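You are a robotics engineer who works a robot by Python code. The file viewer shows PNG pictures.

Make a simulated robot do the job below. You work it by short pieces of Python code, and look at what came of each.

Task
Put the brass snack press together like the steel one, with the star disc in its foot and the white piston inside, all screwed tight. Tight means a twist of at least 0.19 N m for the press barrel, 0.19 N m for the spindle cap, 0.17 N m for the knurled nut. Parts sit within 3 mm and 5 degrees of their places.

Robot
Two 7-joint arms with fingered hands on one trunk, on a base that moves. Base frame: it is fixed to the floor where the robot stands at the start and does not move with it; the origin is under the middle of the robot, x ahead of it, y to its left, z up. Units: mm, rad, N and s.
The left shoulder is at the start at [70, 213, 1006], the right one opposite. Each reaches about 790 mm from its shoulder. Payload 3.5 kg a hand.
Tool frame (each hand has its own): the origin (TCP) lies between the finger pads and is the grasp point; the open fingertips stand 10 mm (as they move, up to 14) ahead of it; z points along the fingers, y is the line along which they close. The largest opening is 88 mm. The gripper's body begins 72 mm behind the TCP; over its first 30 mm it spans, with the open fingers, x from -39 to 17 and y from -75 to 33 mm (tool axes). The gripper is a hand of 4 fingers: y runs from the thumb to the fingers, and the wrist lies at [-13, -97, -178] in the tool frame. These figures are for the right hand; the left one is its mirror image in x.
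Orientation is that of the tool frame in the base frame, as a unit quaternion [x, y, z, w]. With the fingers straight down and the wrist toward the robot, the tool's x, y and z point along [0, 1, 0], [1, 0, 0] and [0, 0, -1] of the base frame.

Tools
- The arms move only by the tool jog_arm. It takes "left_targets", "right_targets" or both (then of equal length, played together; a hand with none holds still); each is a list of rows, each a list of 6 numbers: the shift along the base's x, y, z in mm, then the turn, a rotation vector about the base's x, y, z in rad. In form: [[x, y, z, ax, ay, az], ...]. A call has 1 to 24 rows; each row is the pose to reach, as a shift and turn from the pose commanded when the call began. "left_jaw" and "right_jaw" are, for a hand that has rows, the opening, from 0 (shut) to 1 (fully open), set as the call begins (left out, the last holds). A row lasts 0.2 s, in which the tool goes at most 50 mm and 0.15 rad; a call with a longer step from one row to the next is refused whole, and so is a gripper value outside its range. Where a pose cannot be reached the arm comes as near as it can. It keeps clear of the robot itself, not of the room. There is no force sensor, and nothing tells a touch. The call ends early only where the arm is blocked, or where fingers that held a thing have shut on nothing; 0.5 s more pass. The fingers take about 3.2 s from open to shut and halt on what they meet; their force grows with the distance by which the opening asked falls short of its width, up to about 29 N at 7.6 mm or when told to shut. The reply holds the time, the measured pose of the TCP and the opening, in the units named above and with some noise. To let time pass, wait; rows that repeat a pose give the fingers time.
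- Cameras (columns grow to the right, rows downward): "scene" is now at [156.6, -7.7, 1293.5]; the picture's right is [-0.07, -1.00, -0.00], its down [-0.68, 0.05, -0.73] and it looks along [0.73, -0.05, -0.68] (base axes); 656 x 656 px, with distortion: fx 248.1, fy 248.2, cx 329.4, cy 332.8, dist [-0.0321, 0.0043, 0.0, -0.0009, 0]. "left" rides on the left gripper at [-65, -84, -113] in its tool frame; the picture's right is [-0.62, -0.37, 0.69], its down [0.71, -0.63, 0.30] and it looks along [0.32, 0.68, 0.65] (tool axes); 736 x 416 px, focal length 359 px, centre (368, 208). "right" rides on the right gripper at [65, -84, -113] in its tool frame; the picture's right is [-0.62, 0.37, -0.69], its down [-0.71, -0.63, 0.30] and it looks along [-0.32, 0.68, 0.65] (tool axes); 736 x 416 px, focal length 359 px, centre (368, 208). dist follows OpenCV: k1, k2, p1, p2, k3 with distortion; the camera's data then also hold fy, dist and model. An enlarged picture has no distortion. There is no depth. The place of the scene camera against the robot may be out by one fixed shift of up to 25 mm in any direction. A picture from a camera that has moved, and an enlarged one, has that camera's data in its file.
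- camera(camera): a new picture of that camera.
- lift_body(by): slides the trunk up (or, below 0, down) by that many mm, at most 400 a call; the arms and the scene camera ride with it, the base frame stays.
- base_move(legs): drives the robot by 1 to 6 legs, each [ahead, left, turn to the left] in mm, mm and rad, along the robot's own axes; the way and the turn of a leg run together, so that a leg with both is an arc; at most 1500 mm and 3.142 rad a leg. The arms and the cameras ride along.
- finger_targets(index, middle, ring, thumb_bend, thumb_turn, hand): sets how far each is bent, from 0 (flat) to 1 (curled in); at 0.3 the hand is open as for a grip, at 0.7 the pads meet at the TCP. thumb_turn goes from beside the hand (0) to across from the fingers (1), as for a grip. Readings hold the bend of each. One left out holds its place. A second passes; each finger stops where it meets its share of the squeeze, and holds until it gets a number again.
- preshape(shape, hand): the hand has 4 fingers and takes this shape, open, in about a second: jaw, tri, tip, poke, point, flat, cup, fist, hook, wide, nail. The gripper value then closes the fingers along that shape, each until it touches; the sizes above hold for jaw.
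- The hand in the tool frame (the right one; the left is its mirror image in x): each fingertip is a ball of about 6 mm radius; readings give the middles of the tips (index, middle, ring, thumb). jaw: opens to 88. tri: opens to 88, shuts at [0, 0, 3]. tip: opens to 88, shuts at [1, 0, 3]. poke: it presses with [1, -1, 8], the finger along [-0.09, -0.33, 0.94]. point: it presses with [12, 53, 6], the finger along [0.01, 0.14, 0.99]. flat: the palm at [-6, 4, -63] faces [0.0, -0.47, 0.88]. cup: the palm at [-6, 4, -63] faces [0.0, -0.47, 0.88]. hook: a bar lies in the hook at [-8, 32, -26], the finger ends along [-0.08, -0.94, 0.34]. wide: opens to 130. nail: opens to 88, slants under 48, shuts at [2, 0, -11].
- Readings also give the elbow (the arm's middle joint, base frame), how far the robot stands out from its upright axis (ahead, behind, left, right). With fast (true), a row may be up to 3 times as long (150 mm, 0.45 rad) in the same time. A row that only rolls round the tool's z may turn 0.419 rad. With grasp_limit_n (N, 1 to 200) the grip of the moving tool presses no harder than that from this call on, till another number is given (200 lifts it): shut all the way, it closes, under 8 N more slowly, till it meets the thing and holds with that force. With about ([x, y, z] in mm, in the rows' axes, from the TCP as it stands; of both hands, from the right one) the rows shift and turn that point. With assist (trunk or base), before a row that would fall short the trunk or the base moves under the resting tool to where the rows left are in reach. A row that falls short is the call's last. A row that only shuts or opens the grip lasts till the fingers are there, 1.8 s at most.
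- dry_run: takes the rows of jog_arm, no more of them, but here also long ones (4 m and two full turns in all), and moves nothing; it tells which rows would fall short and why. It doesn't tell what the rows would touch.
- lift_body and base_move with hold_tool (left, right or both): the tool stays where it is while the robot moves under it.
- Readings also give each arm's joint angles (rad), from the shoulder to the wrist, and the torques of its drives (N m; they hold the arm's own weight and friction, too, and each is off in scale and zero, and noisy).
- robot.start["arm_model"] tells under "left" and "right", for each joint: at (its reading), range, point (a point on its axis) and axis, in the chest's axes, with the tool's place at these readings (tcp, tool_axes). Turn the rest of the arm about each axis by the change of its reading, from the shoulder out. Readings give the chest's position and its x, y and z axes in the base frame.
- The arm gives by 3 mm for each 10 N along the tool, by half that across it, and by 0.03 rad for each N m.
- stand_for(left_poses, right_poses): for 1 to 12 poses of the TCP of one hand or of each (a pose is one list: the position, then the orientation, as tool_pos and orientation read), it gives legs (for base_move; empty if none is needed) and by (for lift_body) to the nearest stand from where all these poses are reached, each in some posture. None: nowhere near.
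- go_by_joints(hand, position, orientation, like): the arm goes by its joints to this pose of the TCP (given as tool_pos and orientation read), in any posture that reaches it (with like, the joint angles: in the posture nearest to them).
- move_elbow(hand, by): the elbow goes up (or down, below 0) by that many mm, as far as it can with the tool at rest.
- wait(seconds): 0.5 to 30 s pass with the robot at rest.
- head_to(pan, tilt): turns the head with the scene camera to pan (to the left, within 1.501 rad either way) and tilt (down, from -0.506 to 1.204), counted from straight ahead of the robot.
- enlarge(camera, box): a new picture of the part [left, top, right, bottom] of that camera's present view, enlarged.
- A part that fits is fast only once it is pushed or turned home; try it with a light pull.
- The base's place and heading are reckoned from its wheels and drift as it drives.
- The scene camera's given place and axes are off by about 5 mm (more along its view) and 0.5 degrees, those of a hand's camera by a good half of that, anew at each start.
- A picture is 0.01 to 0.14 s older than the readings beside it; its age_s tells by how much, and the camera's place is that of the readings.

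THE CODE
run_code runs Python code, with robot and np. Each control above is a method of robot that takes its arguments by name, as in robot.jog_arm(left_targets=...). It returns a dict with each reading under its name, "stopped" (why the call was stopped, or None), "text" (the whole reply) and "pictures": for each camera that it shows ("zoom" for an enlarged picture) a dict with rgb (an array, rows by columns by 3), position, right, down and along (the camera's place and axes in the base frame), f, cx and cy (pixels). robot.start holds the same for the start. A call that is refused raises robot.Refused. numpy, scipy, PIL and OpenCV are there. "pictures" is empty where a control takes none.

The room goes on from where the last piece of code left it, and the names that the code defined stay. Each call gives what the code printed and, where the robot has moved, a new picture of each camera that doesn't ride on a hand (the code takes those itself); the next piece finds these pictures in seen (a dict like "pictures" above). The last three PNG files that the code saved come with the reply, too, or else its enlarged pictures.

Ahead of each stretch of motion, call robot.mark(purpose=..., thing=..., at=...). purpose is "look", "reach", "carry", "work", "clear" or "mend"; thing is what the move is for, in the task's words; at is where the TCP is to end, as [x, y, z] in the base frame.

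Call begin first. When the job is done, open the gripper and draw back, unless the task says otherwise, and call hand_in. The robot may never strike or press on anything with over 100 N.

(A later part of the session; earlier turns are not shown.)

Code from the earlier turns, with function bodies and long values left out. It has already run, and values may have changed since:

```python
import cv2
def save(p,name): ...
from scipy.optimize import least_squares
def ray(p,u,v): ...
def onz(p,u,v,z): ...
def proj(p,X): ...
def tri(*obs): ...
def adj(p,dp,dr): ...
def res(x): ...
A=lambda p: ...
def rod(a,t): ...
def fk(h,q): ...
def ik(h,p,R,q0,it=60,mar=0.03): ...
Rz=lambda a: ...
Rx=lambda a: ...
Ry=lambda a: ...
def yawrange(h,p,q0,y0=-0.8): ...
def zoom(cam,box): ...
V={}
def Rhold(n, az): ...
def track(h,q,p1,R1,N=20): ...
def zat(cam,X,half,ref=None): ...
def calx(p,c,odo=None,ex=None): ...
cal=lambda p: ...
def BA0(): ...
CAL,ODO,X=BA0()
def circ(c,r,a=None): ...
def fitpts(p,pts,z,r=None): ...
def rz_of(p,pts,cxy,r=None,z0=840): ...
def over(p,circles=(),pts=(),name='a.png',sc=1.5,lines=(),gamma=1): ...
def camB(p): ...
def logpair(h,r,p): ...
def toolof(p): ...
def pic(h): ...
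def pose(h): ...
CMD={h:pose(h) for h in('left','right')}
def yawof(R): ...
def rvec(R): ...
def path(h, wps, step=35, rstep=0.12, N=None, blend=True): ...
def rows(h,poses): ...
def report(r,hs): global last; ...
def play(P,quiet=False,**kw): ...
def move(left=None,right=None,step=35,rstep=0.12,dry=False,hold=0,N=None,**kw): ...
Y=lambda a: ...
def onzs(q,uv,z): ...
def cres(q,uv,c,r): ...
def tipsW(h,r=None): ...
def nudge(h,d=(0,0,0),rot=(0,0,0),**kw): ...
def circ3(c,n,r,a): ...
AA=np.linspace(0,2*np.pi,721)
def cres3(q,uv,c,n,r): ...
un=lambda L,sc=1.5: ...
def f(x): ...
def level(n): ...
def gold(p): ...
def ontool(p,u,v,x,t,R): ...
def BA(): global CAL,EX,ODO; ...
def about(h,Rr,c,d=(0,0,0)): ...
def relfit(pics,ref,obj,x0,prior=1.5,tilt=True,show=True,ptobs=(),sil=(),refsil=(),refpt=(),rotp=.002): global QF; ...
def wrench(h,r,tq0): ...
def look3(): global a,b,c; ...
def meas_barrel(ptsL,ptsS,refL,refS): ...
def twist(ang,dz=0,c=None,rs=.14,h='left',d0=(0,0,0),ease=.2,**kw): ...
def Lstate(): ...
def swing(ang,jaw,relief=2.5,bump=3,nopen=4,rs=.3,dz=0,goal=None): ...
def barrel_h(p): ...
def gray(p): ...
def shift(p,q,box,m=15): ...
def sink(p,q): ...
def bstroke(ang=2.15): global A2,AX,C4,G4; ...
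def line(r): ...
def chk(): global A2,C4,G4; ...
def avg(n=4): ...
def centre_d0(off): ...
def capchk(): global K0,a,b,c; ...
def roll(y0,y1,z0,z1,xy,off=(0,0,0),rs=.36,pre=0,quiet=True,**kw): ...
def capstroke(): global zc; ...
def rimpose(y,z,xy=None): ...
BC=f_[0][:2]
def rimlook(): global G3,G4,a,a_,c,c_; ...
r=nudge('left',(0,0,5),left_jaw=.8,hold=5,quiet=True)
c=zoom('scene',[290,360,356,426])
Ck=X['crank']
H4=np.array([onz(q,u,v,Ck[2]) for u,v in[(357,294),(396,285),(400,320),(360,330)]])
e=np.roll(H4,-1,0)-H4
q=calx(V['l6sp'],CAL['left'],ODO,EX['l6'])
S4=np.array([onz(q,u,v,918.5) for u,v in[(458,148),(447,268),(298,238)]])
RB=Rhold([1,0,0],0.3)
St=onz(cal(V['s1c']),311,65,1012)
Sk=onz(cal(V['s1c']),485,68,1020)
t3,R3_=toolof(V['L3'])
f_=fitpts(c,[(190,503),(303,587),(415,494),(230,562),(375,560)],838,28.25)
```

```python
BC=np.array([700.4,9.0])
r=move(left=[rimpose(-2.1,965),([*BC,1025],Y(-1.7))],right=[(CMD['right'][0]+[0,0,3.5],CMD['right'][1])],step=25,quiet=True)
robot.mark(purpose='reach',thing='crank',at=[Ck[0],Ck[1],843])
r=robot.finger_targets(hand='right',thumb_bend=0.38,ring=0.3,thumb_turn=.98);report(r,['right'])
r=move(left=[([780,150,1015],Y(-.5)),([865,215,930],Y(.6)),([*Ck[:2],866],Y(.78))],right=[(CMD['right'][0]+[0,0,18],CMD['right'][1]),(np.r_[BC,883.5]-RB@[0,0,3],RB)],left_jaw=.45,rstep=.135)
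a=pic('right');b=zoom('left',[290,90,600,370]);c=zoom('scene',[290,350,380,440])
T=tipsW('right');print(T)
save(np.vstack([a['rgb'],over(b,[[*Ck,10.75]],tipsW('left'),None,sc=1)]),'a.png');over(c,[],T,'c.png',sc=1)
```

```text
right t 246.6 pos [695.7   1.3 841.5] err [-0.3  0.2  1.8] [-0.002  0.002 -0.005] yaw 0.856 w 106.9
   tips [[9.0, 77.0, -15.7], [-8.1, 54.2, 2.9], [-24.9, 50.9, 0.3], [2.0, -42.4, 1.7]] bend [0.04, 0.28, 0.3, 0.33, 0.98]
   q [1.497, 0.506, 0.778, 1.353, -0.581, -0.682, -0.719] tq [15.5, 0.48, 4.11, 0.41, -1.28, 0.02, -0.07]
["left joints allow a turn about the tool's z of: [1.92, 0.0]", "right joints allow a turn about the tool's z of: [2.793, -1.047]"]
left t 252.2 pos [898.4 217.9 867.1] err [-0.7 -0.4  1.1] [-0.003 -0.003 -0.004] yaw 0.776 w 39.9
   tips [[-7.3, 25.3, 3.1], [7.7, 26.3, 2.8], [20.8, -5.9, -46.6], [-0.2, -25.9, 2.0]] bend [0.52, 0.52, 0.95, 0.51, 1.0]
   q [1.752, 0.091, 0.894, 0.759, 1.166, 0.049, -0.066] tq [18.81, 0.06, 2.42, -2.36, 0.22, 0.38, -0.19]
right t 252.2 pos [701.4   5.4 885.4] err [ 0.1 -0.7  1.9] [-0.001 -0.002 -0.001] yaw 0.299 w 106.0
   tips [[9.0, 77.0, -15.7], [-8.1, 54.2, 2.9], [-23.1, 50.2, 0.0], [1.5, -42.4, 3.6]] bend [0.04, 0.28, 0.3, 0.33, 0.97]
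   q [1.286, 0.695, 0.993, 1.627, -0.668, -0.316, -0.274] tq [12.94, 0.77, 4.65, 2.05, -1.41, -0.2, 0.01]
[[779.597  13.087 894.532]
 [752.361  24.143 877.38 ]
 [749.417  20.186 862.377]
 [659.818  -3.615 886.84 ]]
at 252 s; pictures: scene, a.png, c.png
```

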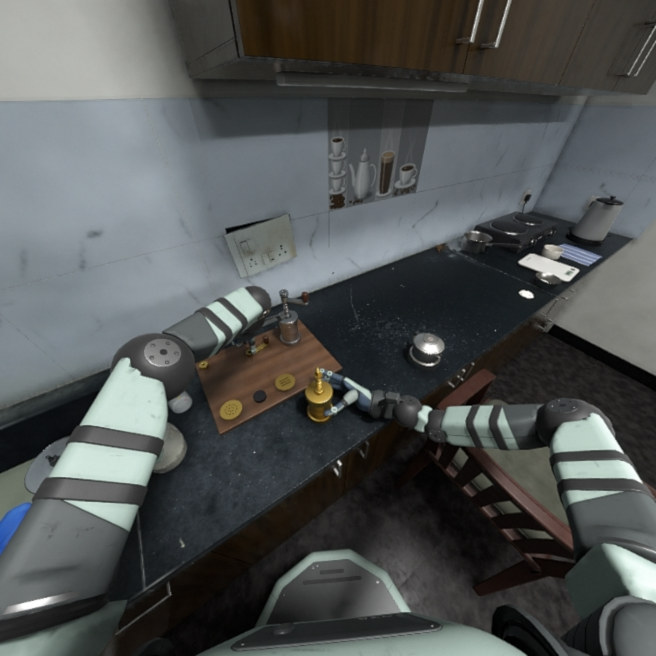

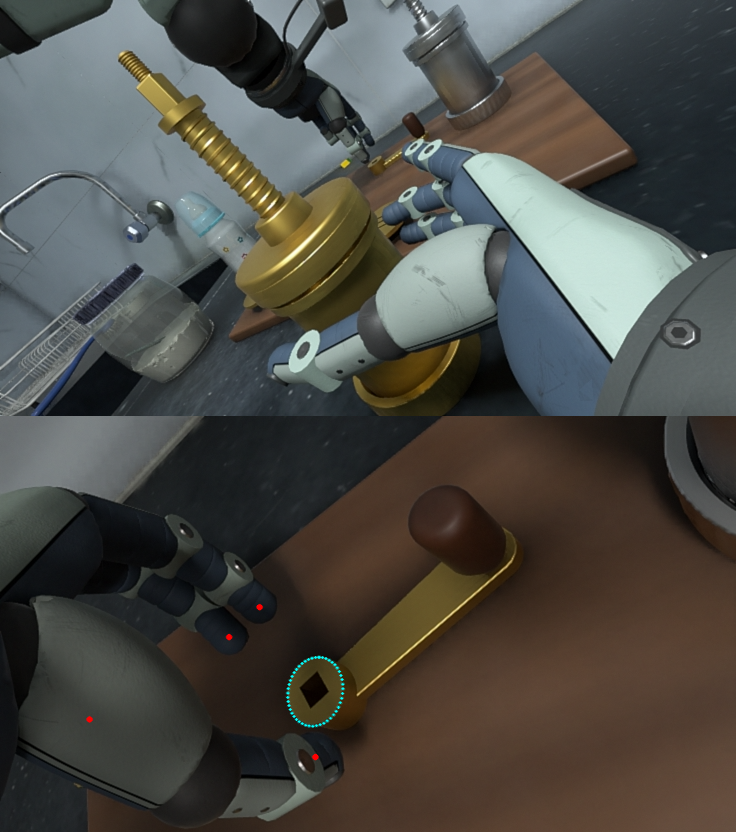

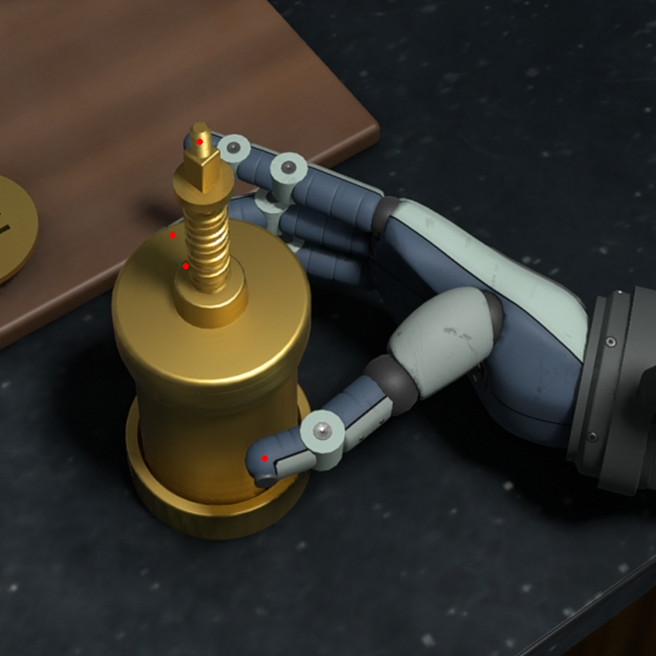

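```python
r=move(left=[([Ck[0]+.3,Ck[1]+.3,842.8],Y(.78))],right=[CMD['right']],left_jaw=.36,right_jaw=.7,step=7,hold=1)
print(tipsW('right'),tipsW('left'))
r=move(left=[CMD['left']],right=[CMD['right']],left_jaw=0,right_jaw=0,grasp_limit_n=16)
a=pic('right');b=zoom('left',[290,90,600,370]);c=zoom('scene',[290,350,380,440]);a2=zat('right',[910,205,850],35)
T=tipsW('right');print(T,tipsW('left'))
save(np.vstack([a['rgb'],over(b,[[*Ck,10.75]],tipsW('left'),None,sc=1)]),'a.png');over(c,[],T,'c.png',sc=1);save(a2,'b.png')
```

```text
["left joints allow a turn about the tool's z of: [1.745, -0.175]", "right joints allow a turn about the tool's z of: [2.793, -1.047]"]
left t 253.7 pos [900.5 220.  844.6] err [1.1 1.4 1.8] [-0.001 -0.001 -0.006] yaw 0.774 w 31.7
   tips [[-8.5, 21.2, 3.0], [8.2, 21.9, 2.2], [20.8, -5.9, -46.6], [-0.3, -21.4, 2.4]] bend [0.56, 0.56, 0.95, 0.56, 1.0]
   q [1.702, 0.075, 0.874, 0.719, 1.127, 0.052, -0.063] tq [18.65, -0.17, 2.37, -2.39, 0.23, 0.4, -0.17]
right t 253.7 pos [701.5   5.2 885.3] err [ 0.2 -0.9  1.8] [-0.001 -0.001 -0.001] yaw 0.299 w 59.0
   tips [[4.7, 37.1, 3.0], [-8.2, 35.9, 2.5], [-22.8, 36.0, -0.5], [0.5, -37.0, 2.1]] bend [0.42, 0.43, 0.42, 0.44, 0.99]
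   q [1.286, 0.695, 0.993, 1.627, -0.668, -0.316, -0.274] tq [13.3, 0.63, 4.62, 2.02, -1.41, -0.12, -0.05]
[[736.071  19.003 890.038]
 [735.091  18.165 877.137]
 [736.09   15.319 862.54 ]
 [665.522  -3.661 885.747]] [[921.632 228.742 841.613]
 [910.455 241.173 842.381]
 [881.697 230.806 891.151]
 [885.439 204.823 842.189]]
["left joints allow a turn about the tool's z of: [1.745, -0.175]", "right joints allow a turn about the tool's z of: [2.793, -1.047]"]
left t 255.6 pos [900.5 220.  844.8] err [1.1 1.4 2. ] [-0.001 -0.001 -0.005] yaw 0.775 w 12.2
   tips [[-8.4, 9.9, 2.6], [6.9, 11.4, 3.3], [21.0, -5.8, -50.3], [-0.5, -14.7, 2.0]] bend [0.66, 0.64, 0.98, 0.63, 1.0]
   q [1.702, 0.075, 0.874, 0.719, 1.129, 0.054, -0.063] tq [18.85, -0.61, 2.47, -2.5, 0.21, 0.34, -0.18]
right t 255.6 pos [701.7   4.9 885.2] err [ 0.4 -1.2  1.7] [-0.    -0.003 -0.002] yaw 0.298 w 45.5
   tips [[4.7, 30.9, 3.5], [-9.5, 30.8, 3.7], [-22.6, 31.4, -1.1], [0.0, -28.8, 2.2]] bend [0.47, 0.47, 0.47, 0.55, 1.0]
   q [1.286, 0.695, 0.993, 1.625, -0.67, -0.318, -0.274] tq [12.89, 0.71, 4.11, 2.91, -1.21, -0.29, -0.05]
[[730.201  17.372 889.995]
 [730.086  17.532 875.794]
 [732.108  13.119 862.7  ]
 [673.537  -1.427 885.139]] [[913.444 220.897 842.178]
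 [903.817 232.882 841.456]
 [881.584 230.963 895.025]
 [890.335 209.34  842.751]]
at 256 s; pictures: scene, a.png, c.png, b.png
```

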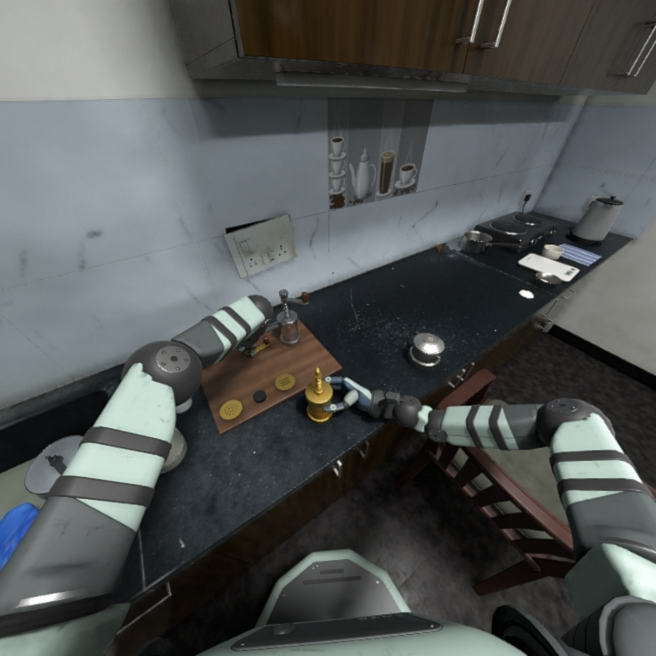

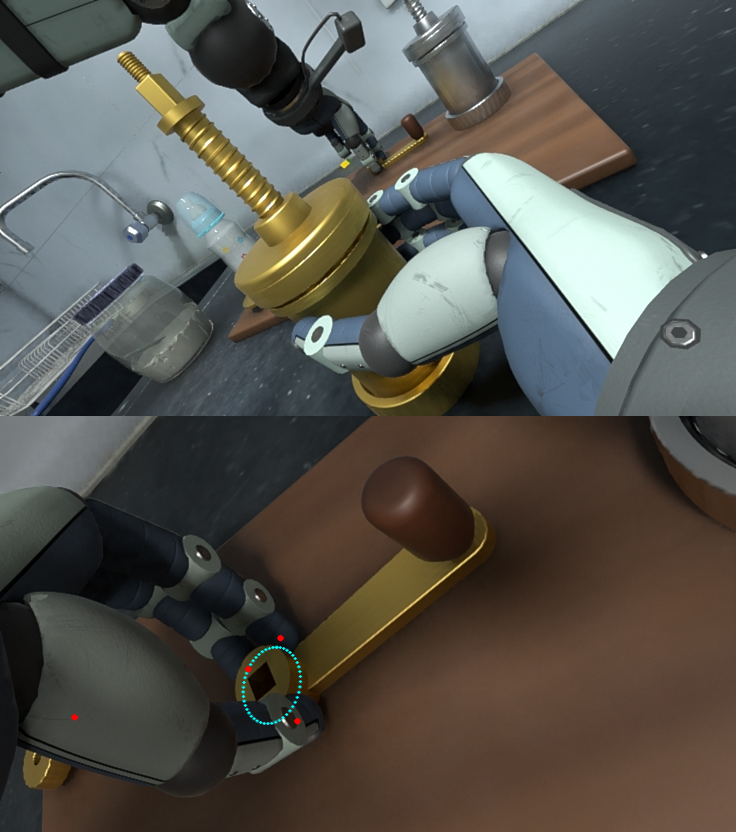

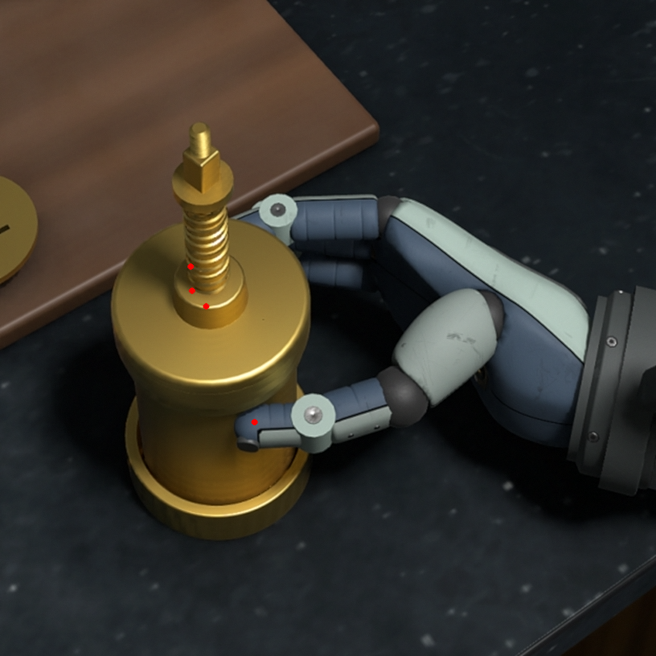

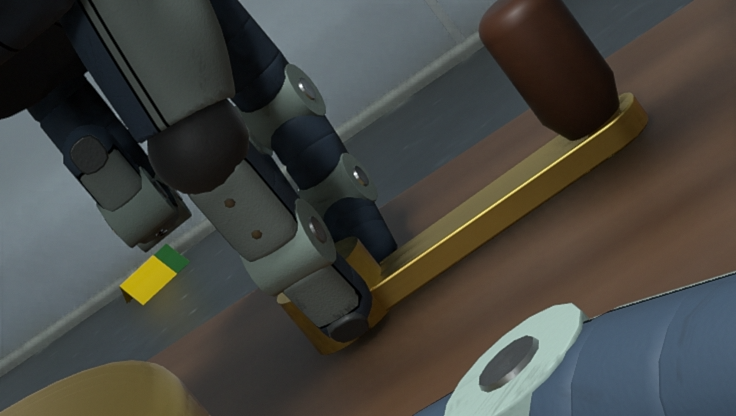

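```python
b0=b
sS=zoom('scene',[304,363,334,393]);sR=zoom('right',[60,30,270,150])
save(sS,'a.png');save(sR,'b.png')
```

```text
at 256 s; pictures: a.png, b.png
```

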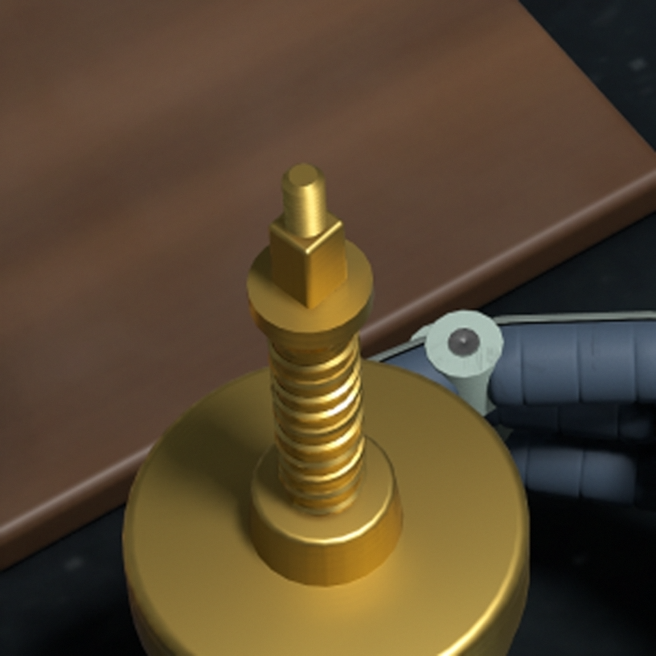

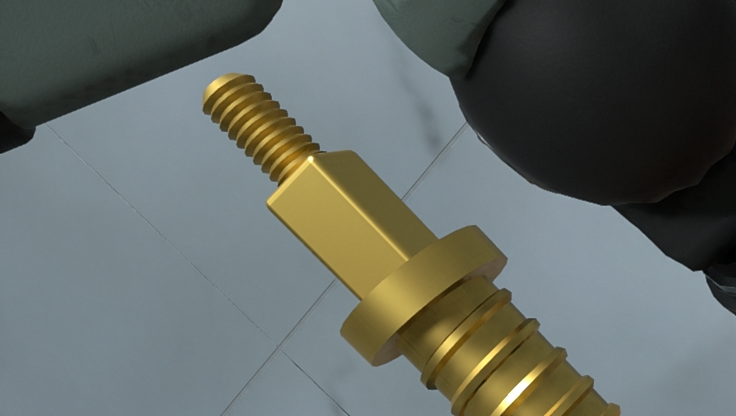

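```python
obj=[(0,[(247,283),(373,277),(310,333)],-24.25,9.05),(0,[(327,586),(251,525),(403,517)],-82.8,12),(1,[(340,333),(473,226)],-24.25,9.05),(1,[(374,365),(507,258)],-27.8,9.05)]
tip,nt=relfit([sS,sR],[],obj,[701,9,1000],prior=[.3,1.0],rotp=[.0005,.002],ptobs=[(0,(303,174),0),(1,(215,82),0)],sil=[(0,[(123,540),(529,520)],31.5)])
QS,QR=QF
def lat(q,uv,c,n):
    o,d=ray(q,*uv);w=np.cross(n,d);w/=np.linalg.norm(w);return w@(o-c),np.arctan2(w[1],w[0])
def sqfit(obs,c,n):
    # obs: (q,uv,kind) kind 's' silhouette, 'e' near edge
    best=[]
    def f(x):
        r=[]
        for q,uv,k in obs:
            l,az=lat(q,uv,c,n);A_=x[0]+np.pi/4+np.arange(4)*np.pi/2;L=x[1]*np.cos(A_-az)
            if k=='s':r.append(abs(l)-L.max()-.7)
            else:
                o=q['position']-c;i=np.argmax(np.cos(A_-np.arctan2(o[1],o[0])));r.append(l-(x[1]+.7)*np.cos(A_[i]-az))
        return r
    s=min((least_squares(f,[a0,4.7]) for a0 in np.arange(0,1.57,.2)),key=lambda s:s.cost);return np.degrees(s.x[0])%90,s.x[1],np.round(s.fun,2)
oS=[(QS,(271,250),'s'),(QS,(345,245),'s'),(QS,(307.5,280),'e'),(QS,(308.5,303),'e')]
oR=[(QR,(313,252),'s'),(QR,(397,195),'s'),(QR,(360,209),'e'),(QR,(311,160),'e')]
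print(sqfit(oS,tip,nt),sqfit(oR,tip,nt),sqfit(oS+oR,tip,nt))
```

```text
obj [ 699.76   10.17 1001.6 ] n [0.007 0.002] sd [0.684 0.385 0.804 0.005 0.002] cam shifts [-0.  -0.2 -0.   0.4  2.2  0.2] rms 0.75 max 2.2
(np.float64(41.63521121465432), np.float64(4.570937328870812), array([ 0.03, -0.03, -0.04,  0.04])) (np.float64(42.56013734272008), np.float64(4.4883057580783055), array([-0.21,  0.21, -0.06,  0.05])) (np.float64(42.07705192221789), np.float64(4.530555884405076), array([ 0.07,  0.01,  0.  ,  0.08, -0.26,  0.16, -0.09,  0.02]))
at 256 s; pictures: none, as the robot has not moved
```

```python
robot.mark(purpose='carry',thing='crank',at=[tip[0],tip[1],989])
r=nudge('left',(-2,0,25),step=12)
b=zoom('left',[290,90,600,370]);sh=shift(b0,b,(350,40,500,150),30);print(sh)
YC=.78-np.pi/2
if abs(sh[:2]).max()<20:
    r=move(left=[([860,205,950],Y(.55)),([760,90,1030],Y(-.35)),([tip[0],tip[1],1030],Y(YC)),([tip[0],tip[1],1016],Y(YC))],step=30)
def toplook():
    global a,b,c
    a=zoom('right',[0,0,270,153]);b=zoom('left',[290,90,600,370]);c=zoom('scene',[295,350,370,425])
    save(np.vstack([a['rgb'],b['rgb']]),'a.png');save(c,'c.png')
toplook();b2=zoom('left',[350,235,490,315]);save(b2,'b.png')
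```

```text
["left joints allow a turn about the tool's z of: [1.92, 0.0]"]
left t 256.6 pos [898.3 219.9 869.4] err [0.9 1.3 1.6] [ 0.    -0.004 -0.005] yaw 0.775 w 12.9
   tips [[-8.4, 9.9, 2.6], [6.9, 11.4, 3.3], [21.3, -4.3, -54.6], [-1.2, -12.0, 2.0]] bend [0.67, 0.65, 1.0, 0.63, 1.0]
   q [1.763, 0.096, 0.888, 0.777, 1.166, 0.047, -0.058] tq [18.67, -0.4, 2.6, -2.74, 0.25, 0.4, -0.19]
[11.35  8.34  0.83]
["left joints allow a turn about the tool's z of: [2.618, -1.571]"]
left t 260.5 pos [ 698.    11.9 1016.7] err [-1.8  1.7  0.7] [-0.004  0.006 -0.003] yaw -0.794 w 11.9
   tips [[-8.2, 9.2, 2.7], [9.1, 12.2, 3.3], [20.7, -3.3, -55.1], [-1.2, -12.0, 2.0]] bend [0.67, 0.65, 1.0, 0.63, 1.0]
   q [2.199, 0.489, 1.265, 1.925, 0.862, -0.098, -0.798] tq [12.89, -0.32, 5.73, -2.19, -0.52, 0.33, -0.08]
at 260 s; pictures: scene, a.png, c.png, b.png
```

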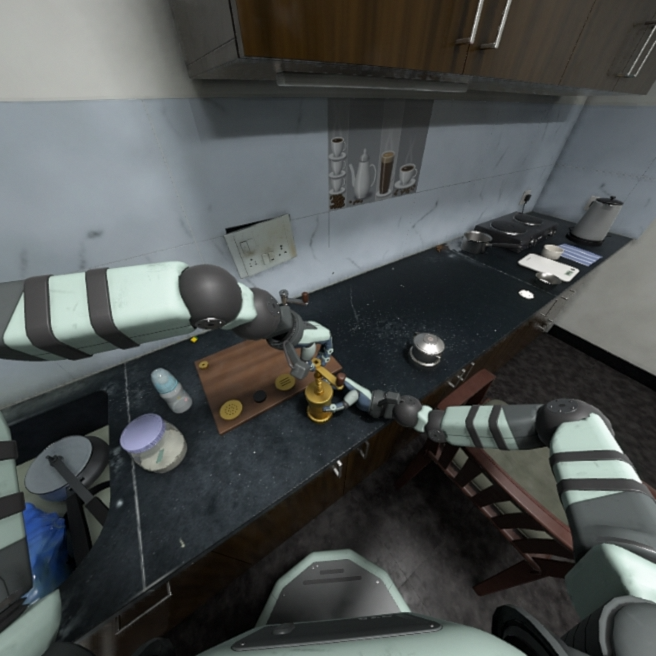

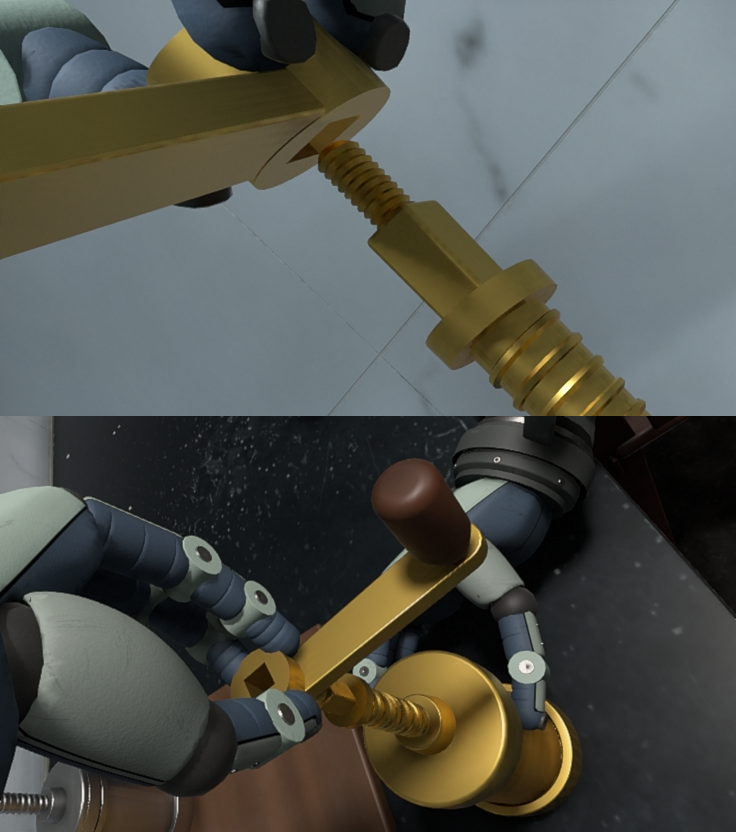

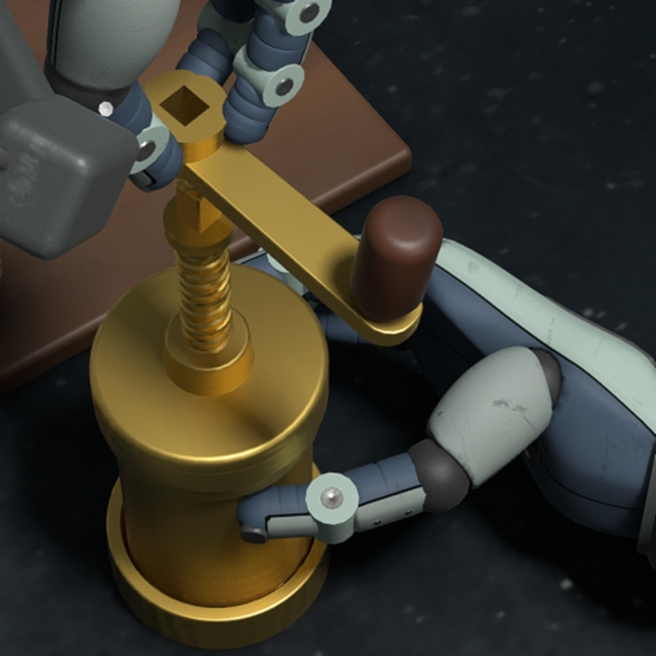

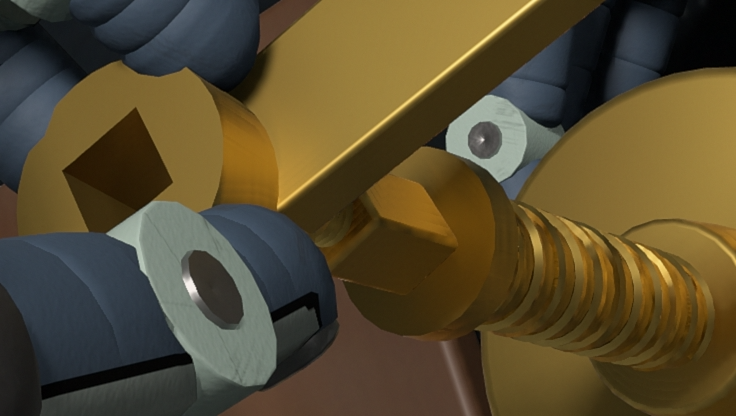

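```python
def silr(q,uv,c,n,rr):
    o,d=ray(q,*uv);w=np.cross(d,n);w/=np.linalg.norm(w);return (abs(w@(c-o))-rr)*q['f']/np.linalg.norm(c-o)
def crankfit(pics,ref,refpt,corners,circs,knobsil,x0,prior,rotp):
    Q=[cal(p) for p in pics];m=len(pics);prior=np.repeat(prior,3);rotp=np.repeat(rotp,3)
    def f(x,show=False):
        q=[adj(Qi,x[8+3*i:11+3*i],x[8+3*m+3*i:11+3*m+3*i]) for i,Qi in enumerate(Q)]
        R=level([x[3]+1e-9,x[4],1]).T@Rz(x[5]);o=x[:3];n=R[:,2];r=[]
        for i,uv,dz,rr in ref:r+=list(cres3(q[i],uv,tip+dz*nt,nt,rr))
        for i,uv,dz in refpt:r+=list(proj(q[i],tip+dz*nt)[0]-uv)
        for i,uv,z in corners:
            U=proj(q[i],o+np.array([[sx*4.2,sy*4.2,z] for sx in(1,-1) for sy in(1,-1)])@R.T)
            for p in uv:e=U-p;r+=list(e[np.argmin((e*e).sum(1))])
        for i,uv,z in circs:r+=list(cres3(q[i],uv,o+z*n,n,10.75))
        for i,uv in knobsil:r+=[silr(q[i],p,o+x[6]*R[:,0],n,x[7]) for p in uv]
        r=np.array(r)/1.5
        if show:print(r.round(1))
        r=np.sign(r)*np.sqrt(2*(np.sqrt(1+r*r)-1))
        return np.r_[r,x[8:8+3*m]/prior,x[8+3*m:]/rotp,(x[6]-63.2)/.7,(x[7]-8.5)/1,x[3:5]/.1]
    s=least_squares(f,np.r_[x0,0.01,0.01,np.radians(222),63.2,8.5,np.zeros(6*m)],x_scale='jac');f(s.x,True);sd=np.sqrt(np.diag(np.linalg.pinv(s.jac.T@s.jac)))
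    print(s.x[:8],'yaw',np.degrees(s.x[5])%90,'sd',sd[:6],s.x[8:8+3*m].round(1));return s.x[:3],np.r_[s.x[3:5],1],s.x[5]
pk,nk,yk=crankfit([a,b2,c],
 ref=[(0,[(426,342),(529,260)],-24.25,9.05),(0,[(452,369),(557,285)],-27.8,9.05),(1,[(495,235),(420,336),(432,147),(352,300)],-24.25,9.05),(1,[(700,221),(660,398)],-72.5,11.3),(2,[(164,222),(200,246)],-24.25,9.05),(2,[(209,394),(164,358),(254,353)],-82.8,12)],
 refpt=[(0,(329,149),0)],
 corners=[(2,[(184,86),(210,104),(186,125),(160,106)],13.65),(1,[(135,107),(173,181),(63,171)],13.65),(0,[(359,117),(332,122),(287,162)],0)],
 circs=[(0,[(389,92),(254,187),(300,175)],0),(1,[(223,150),(205,85),(110,62),(18,195)],13.65)],
 knobsil=[(2,[(363,232),(353,280),(441,238),(427,285)])],x0=tip+[0,0,2],prior=[2,1.5,.4],rotp=[.003,.002,.0007])
print(pk-tip)
```

```text
[-0.3  0.4  0.2  1.4 -0.4 -1.5  0.4  0.   0.5 10.3  0.4  0.4 -0.1  0.2  0.8  1.2  0.6  0.2 -0.9  0.4  1.1 -0.1  0.5 -0.4 -1.1 -0.4  0.6 -0.6 -0.   0.5  0.6
  2.4 -1.8 -1.2 -0.8 -0.7  0.2 -2.7 -0.4 -0.4  0.5  0.6  0.1  0.1  0.9 -0.7 -0.3  0. ]
[ 701.545   13.826 1004.387   -0.047   -0.135    3.936   62.721    8.101] yaw 45.50435704445289 sd [0.175 0.182 0.175 0.009 0.011 0.011] [ 0.   0.   1.7 -0.1 -0.8  0.4 -0.1 -0.2 -0. ]
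[1.785 3.652 2.786]
at 260 s; pictures: none, as the robot has not moved
```

```python
pk,nk,yk=crankfit([a,b2,c,b],
 ref=[(0,[(426,342),(529,260)],-24.25,9.05),(0,[(452,369),(557,285)],-27.8,9.05),(1,[(495,235),(420,336),(432,147),(352,300)],-24.25,9.05),(2,[(164,222),(200,246)],-24.25,9.05),(2,[(209,394),(164,358),(254,353)],-82.8,12),(3,[(456,313),(430,339)],-82.8,12),(3,[(367,286),(346,311)],-24.25,9.05)],
 refpt=[(0,(329,149),0)],
 corners=[(2,[(184,86),(210,104),(186,125),(160,106)],13.65),(1,[(135,107),(173,181),(63,171)],13.65),(0,[(359,117),(332,122),(287,162)],0),(3,[(264,246),(275,267),(243.5,264.5)],13.65)],
 circs=[(0,[(389,92),(254,187),(300,175)],0),(1,[(223,150),(205,85),(110,62),(18,195)],13.65)],
 knobsil=[(2,[(363,232),(353,280),(441,238),(427,285)]),(3,[(380,103),(405,130),(440,59),(463,92)])],x0=tip+[0,0,2],prior=[2,1.5,.4,1.5],rotp=[.003,.002,.0007,.002])
def crankpts(pk,nk,yk):
    R=level(nk).T@Rz(yk);A_=np.linspace(0,2*np.pi,25)
    P=np.r_[circ([0,0,0],10.75,A_),circ([0,0,13.65],10.75,A_),circ([63,0,31],8.1,A_),[[x,sy*6.5,z] for x in range(10,70,6) for sy in(1,-1) for z in(0,5)]]
    return pk+P@R.T
def ovp(p,P,name):
    im=p['rgb'].copy()
    for u,v in proj(cal(p),P):cv2.circle(im,(int(u*16),int(v*16)),20,(0,255,255),-1,cv2.LINE_AA,4)
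    return im
P=np.r_[crankpts(pk,nk,yk),circ(tip-24.25*nt,9.05,AA[::30])]
save(np.vstack([ovp(a,P,0),ovp(b,P,0)]),'a.png');save(ovp(c,P,0),'c.png')
```

```text
[-0.3  0.3  0.3  1.3  0.  -0.8  0.1  0.2  0.5  0.4 -0.2  0.3  0.7 -0.1 -0.3  0.5  0.1  1.4  0.5  0.3 -0.8  0.4  1.2 -0.3  0.5 -0.4 -1.2 -0.2  0.5 -0.8  0.4
  0.5  0.3  2.6 -1.8 -1.5 -0.7 -0.8  0.3  0.1 -0.2 -0.1  0.   0.2 -0.3 -2.8 -0.5 -0.6  0.5  0.6  0.4  0.2  0.5 -0.9 -0.6 -0.5  0.3  0.   0.5  0.7]
[ 701.479   13.768 1004.358   -0.044   -0.132    3.927   63.037    8.221] yaw 45.00502068391748 sd [0.176 0.176 0.176 0.009 0.011 0.009] [-0.   0.   1.7  0.1 -0.8 -0.1 -0.1 -0.2 -0.   1.1 -0.9 -1.1]
at 260 s; pictures: a.png, c.png
```

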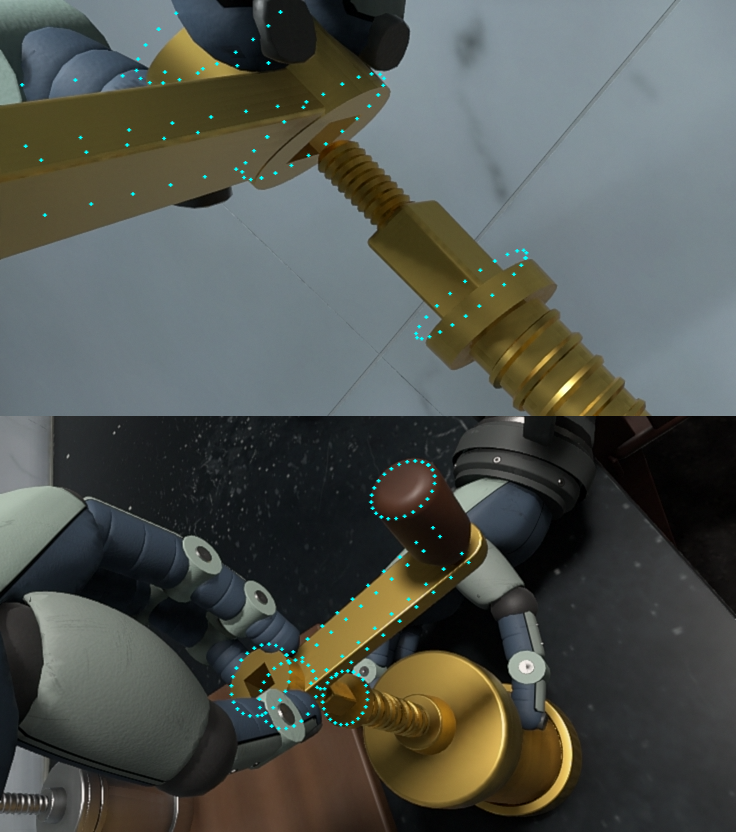

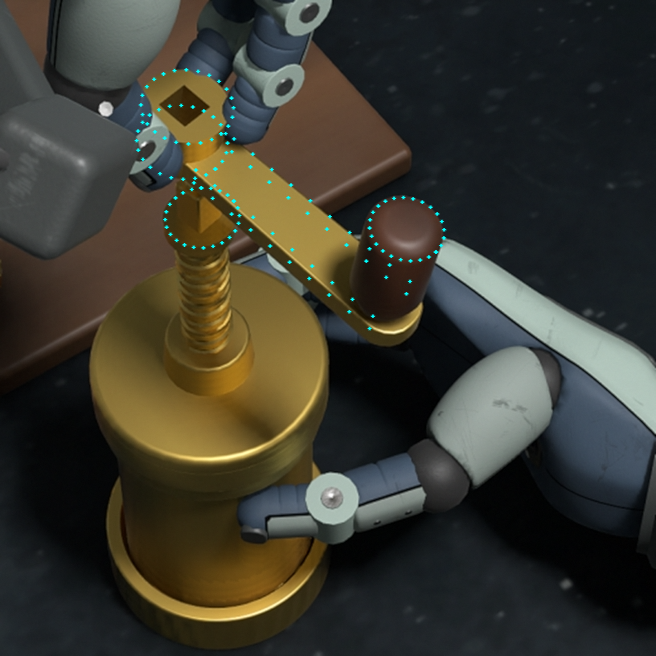

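```python
YS=np.radians(222.1)
def crankcorr(pk,nk,yk,dz):
    Rr=(level(nt).T@Rz(YS))@(level(nk).T@Rz(yk)).T
    goal=tip+nt*(pk[2]+dz-tip[2])
    return about('left',Rr,pk,goal-pk)
r=move(left=[crankcorr(pk,nk,yk,-.5)],rstep=.05)
toplook();b2=zoom('left',[350,235,490,315]);save(b2,'b.png')
```

```text
["left joints allow a turn about the tool's z of: [3.142, -1.745]"]
left t 261.7 pos [ 698.6    8.1 1016.7] err [ 0.1 -0.1  0.8] [-0.    -0.001 -0.   ] yaw -0.838 w 11.8
   tips [[-7.1, 8.7, 2.4], [8.2, 11.4, 2.8], [20.7, -3.3, -55.1], [0.4, -13.0, 2.3]] bend [0.68, 0.65, 1.0, 0.63, 1.0]
   q [2.135, 0.578, 1.278, 1.92, 0.754, -0.147, -0.857] tq [13.31, -0.19, 6.07, -1.6, -0.68, 0.18, -0.08]
at 262 s; pictures: scene, a.png, c.png, b.png
```

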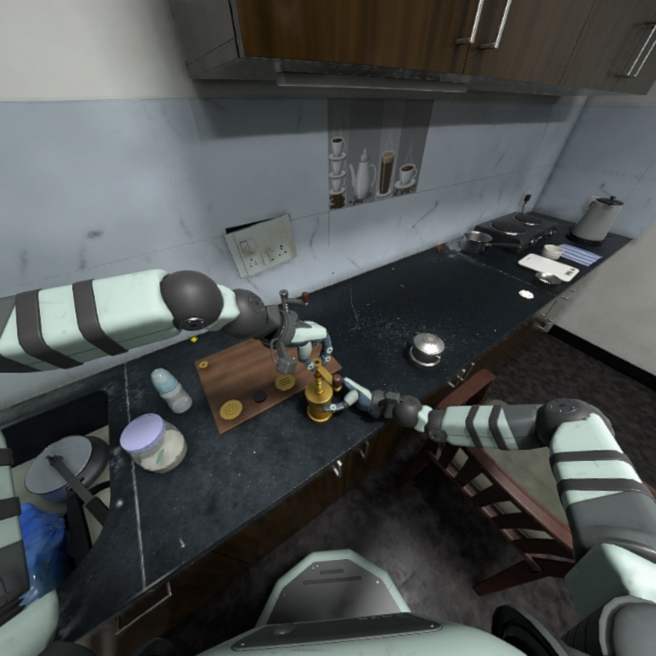

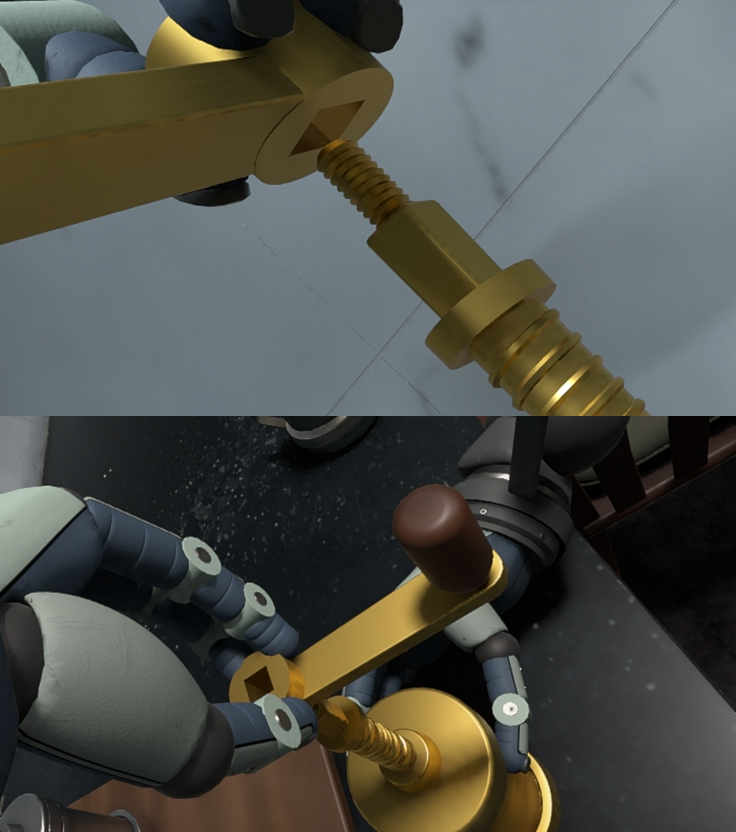

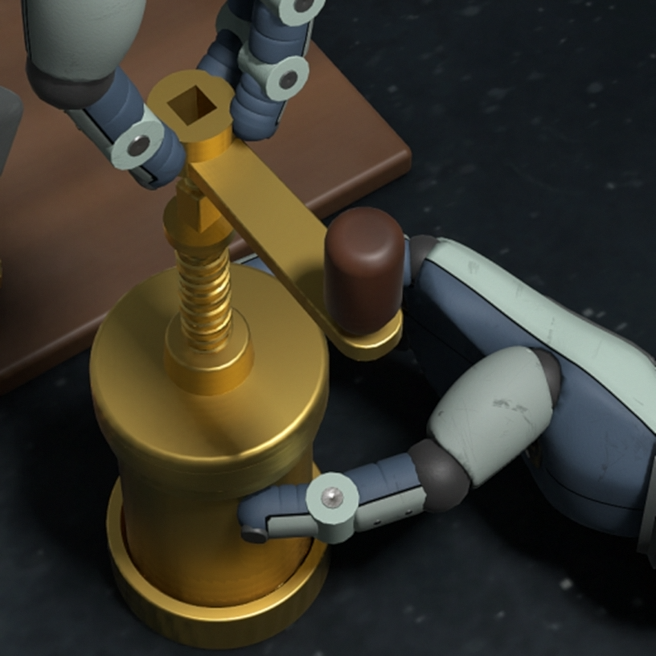

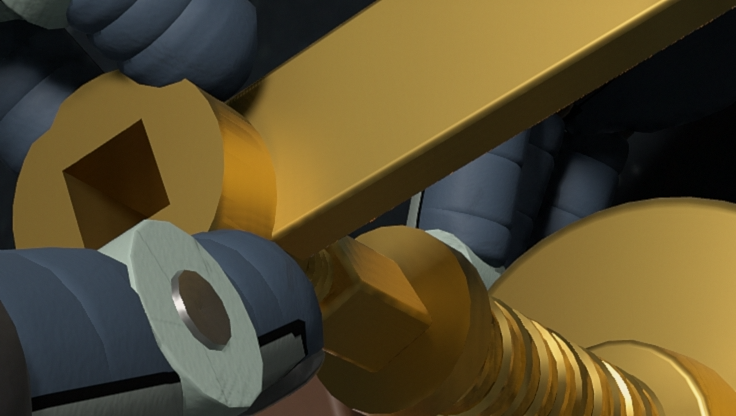

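```python
REFA=[(0,[(426,342),(529,260)],-24.25,9.05),(0,[(452,369),(556,285)],-27.8,9.05),(2,[(164,222),(200,246)],-24.25,9.05),(2,[(209,394),(164,358),(254,353)],-82.8,12)]
pk,nk,yk=crankfit([a,b2,c,b],
 ref=REFA+[(1,[(470,315),(400,225),(380,413)],-24.25,9.05),(3,[(441,349),(415,374)],-82.8,12),(3,[(360,305)],-24.25,9.05)],
 refpt=[(0,(328,149),0)],
 corners=[(2,[(195,85),(217,106),(188,125),(166,103)],13.65),(1,[(141,119),(170,203),(63,171)],13.65),(0,[(364,100),(318,110),(288,157)],0),(3,[(265.5,249),(274,272),(243.5,264.5)],13.65)],
 circs=[(0,[(393,82),(255,172),(275,185)],0),(1,[(224,165),(200,90),(110,71),(13,210)],13.65)],
 knobsil=[(2,[(325,250),(326,295),(405,245),(403,295)]),(3,[(400,130),(420,152),(465,86),(484,118)])],x0=tip+[0,0,2],prior=[2,1.5,.4,1.5],rotp=[.003,.002,.0007,.002])
print(pk-tip);t,R=pose('left');print(R.T@(pk+7*nk-t),R.T@nk)
```

```text
[-0.5  0.3  0.2  1.   0.5  0.3 -0.3  0.3  0.7 -0.1  0.4 -0.3 -0.1  0.4  0.1  1.6  0.6  0.5 -0.3  0.1  0.8 -0.2  0.2  0.3 -0.4 -0.2  0.5 -0.6  0.5  0.4  0.6
  0.4 -0.   0.2 -0.6 -0.3 -0.8  0.2 -0.2 -0.1  0.5  0.1 -0.5 -1.5 -1.8 -0.8  0.9  0.5  0.6  0.5  0.3 -0.5 -0.3  0.   0.5 -0.3  0.1  0.2]
[ 701.553   10.42  1004.035   -0.042    0.001    3.742   63.181    8.372] yaw 34.37524733240028 sd [0.167 0.195 0.178 0.009 0.011 0.006] [ 0.1 -0.1  1.6 -0.6  0.5  0.2 -0.1 -0.3 -0.1 -0.1  0.4 -0.4]
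[1.793 0.245 2.434]
[ 4.218 -0.284  5.192] [-0.159  0.03  -0.988]
at 262 s; pictures: none, as the robot has not moved
```

```python
p0,R0=CMD['left'];d=np.r_[tip[:2]-pk[:2],0]+[-.3,-.2,0]
r=play({'left':[(p0+d+[0,0,-.5],R0),(p0+d+[0,0,-3],R0),(p0+d+[0,0,-6],R0)]})
toplook();b2=zoom('left',[350,235,490,315]);save(b2,'b.png')
```

```text
["left joints allow a turn about the tool's z of: [2.967, -1.92]"]
left t 262.6 pos [ 697.1    7.3 1009.7] err [ 0.6 -0.5 -0.3] [0.001 0.001 0.001] yaw -0.837 w 12.0
   tips [[-7.1, 8.7, 2.4], [8.2, 11.4, 2.8], [20.7, -3.3, -55.1], [0.4, -13.0, 2.3]] bend [0.68, 0.65, 1.0, 0.63, 1.0]
   q [2.128, 0.578, 1.272, 1.934, 0.747, -0.129, -0.852] tq [13.38, -0.61, 6.07, -1.61, -0.78, 0.28, -0.16]
at 263 s; pictures: scene, a.png, c.png, b.png
```

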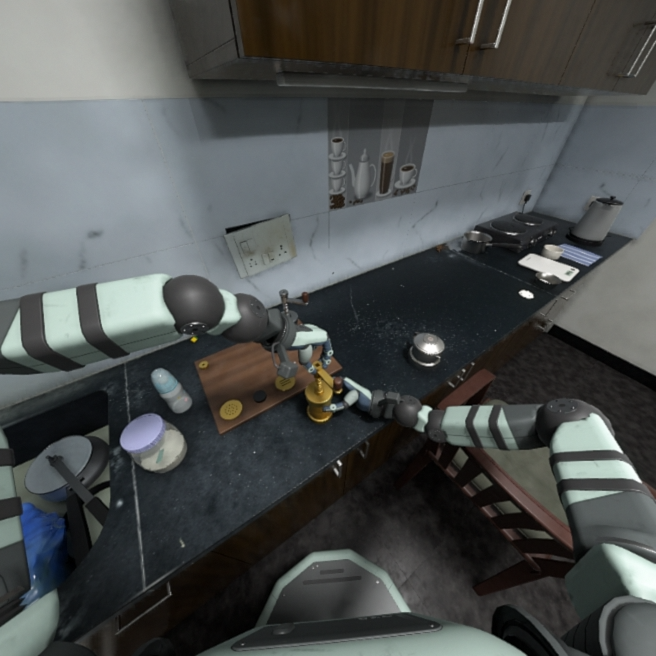

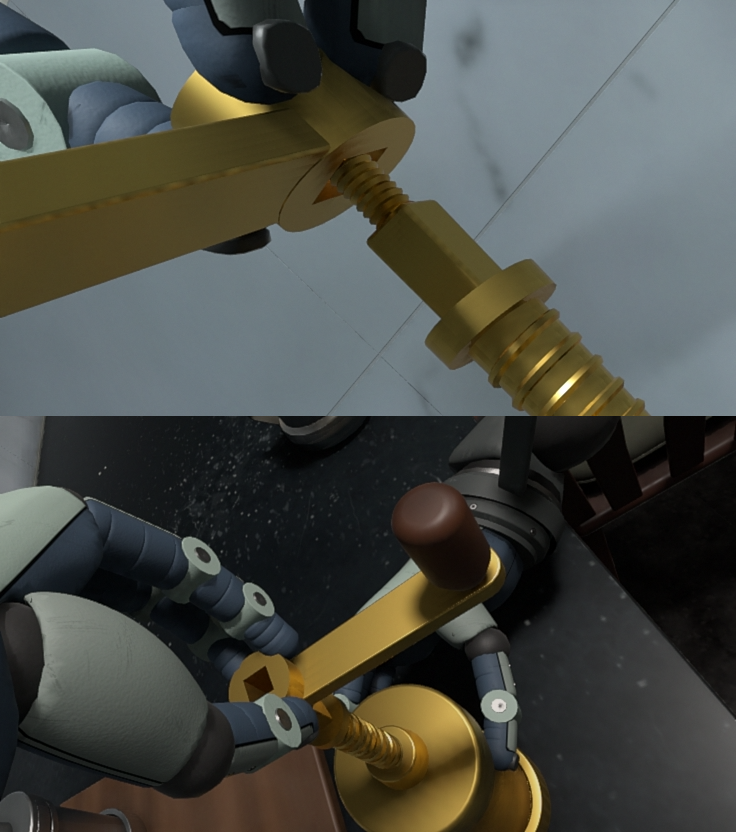

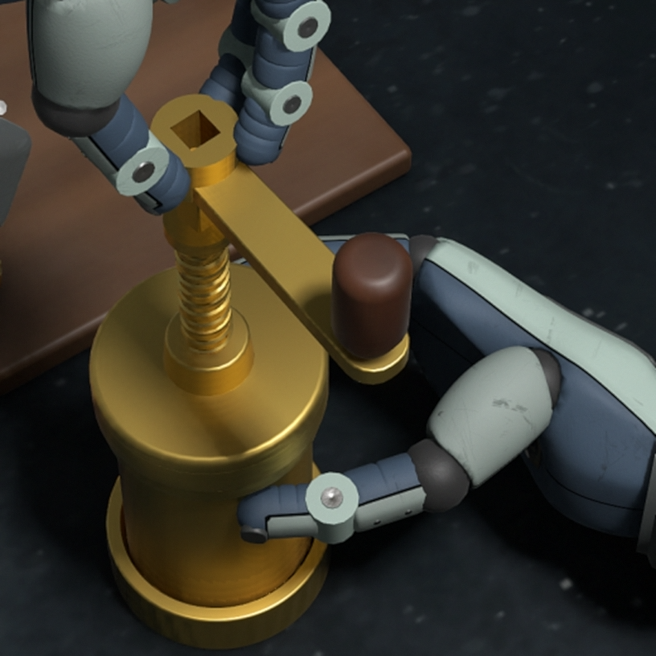

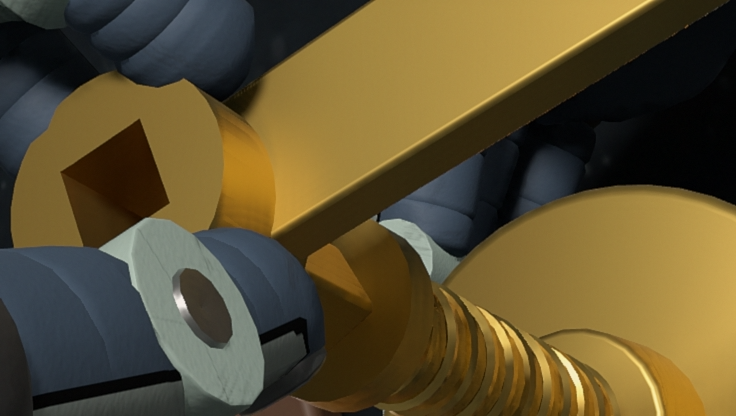

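```python
pk,nk,yk=crankfit([a,b2,c,b],
 ref=REFA+[(1,[(411,300),(385,370),(330,402)],-24.25,9.05),(3,[(427,344),(400,370)],-82.8,12)],
 refpt=[],
 corners=[(2,[(199,110),(221,131),(192,150),(170,128)],13.65),(1,[(140,119),(169,202),(61,172)],13.65),(0,[(387,147),(312,203)],0),(3,[(265,249),(273.5,272),(243,265)],13.65)],
 circs=[(0,[(415,130),(279,220),(297,232)],0),(1,[(223,165),(199,90),(110,71),(11,212)],13.65)],
 knobsil=[(2,[(333,275),(332,320),(412,272),(410,320)]),(3,[(398,128),(418,150),(463,85),(482,117)])],x0=tip+[0,0,-4],prior=[2,1.5,.4,1.5],rotp=[.003,.002,.0007,.002])
print(pk-tip)
r=move(left=[crankcorr(pk,nk,yk,992-pk[2])],rstep=.04,step=3)
toplook();b2=zoom('left',[350,235,490,315]);save(b2,'b.png')
```

```text
[ 0.3  0.3  0.6  0.5  0.6  0.4 -0.2  0.4  0.6  0.7 -0.6 -0.2  0.4  1.5  0.2 -0.5  0.1  0.5  0.2  0.2  0.4 -0.3 -0.8  0.4 -0.3  0.7  0.3  0.6  0.4 -0.2 -0.3
  0.1 -0.1 -0.3 -0.   0.3 -0.1 -0.8 -1.5 -1.1 -0.1  1.2  0.6  1.1  0.6 -0.1  0.1 -0.4  0.2  0.5 -0.4 -0.1  0.1]
[699.016   9.776 998.187  -0.045  -0.001   3.758  63.055   8.405] yaw 35.32005590639275 sd [0.189 0.223 0.2   0.009 0.013 0.007] [-0.3 -0.8  1.5 -1.3  0.5  0.9 -0.1 -0.3 -0.  -1.2  0.5  0.6]
[-0.744 -0.399 -3.414]
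["left joints allow a turn about the tool's z of: [3.316, -1.745]"]
left t 263.8 pos [ 698.7    7.8 1004.4] err [ 0.7 -0.1  0.5] [-0.003 -0.002  0.001] yaw -0.716 w 12.0
   tips [[-7.1, 8.7, 2.4], [8.0, 11.6, 2.1], [20.7, -3.3, -55.1], [0.2, -12.9, 2.1]] bend [0.68, 0.66, 1.0, 0.63, 1.0]
   q [2.124, 0.559, 1.269, 1.934, 0.778, -0.091, -0.723] tq [13.19, -1.05, 6.14, -1.47, -0.7, 0.32, -0.13]
at 264 s; pictures: scene, a.png, c.png, b.png
```

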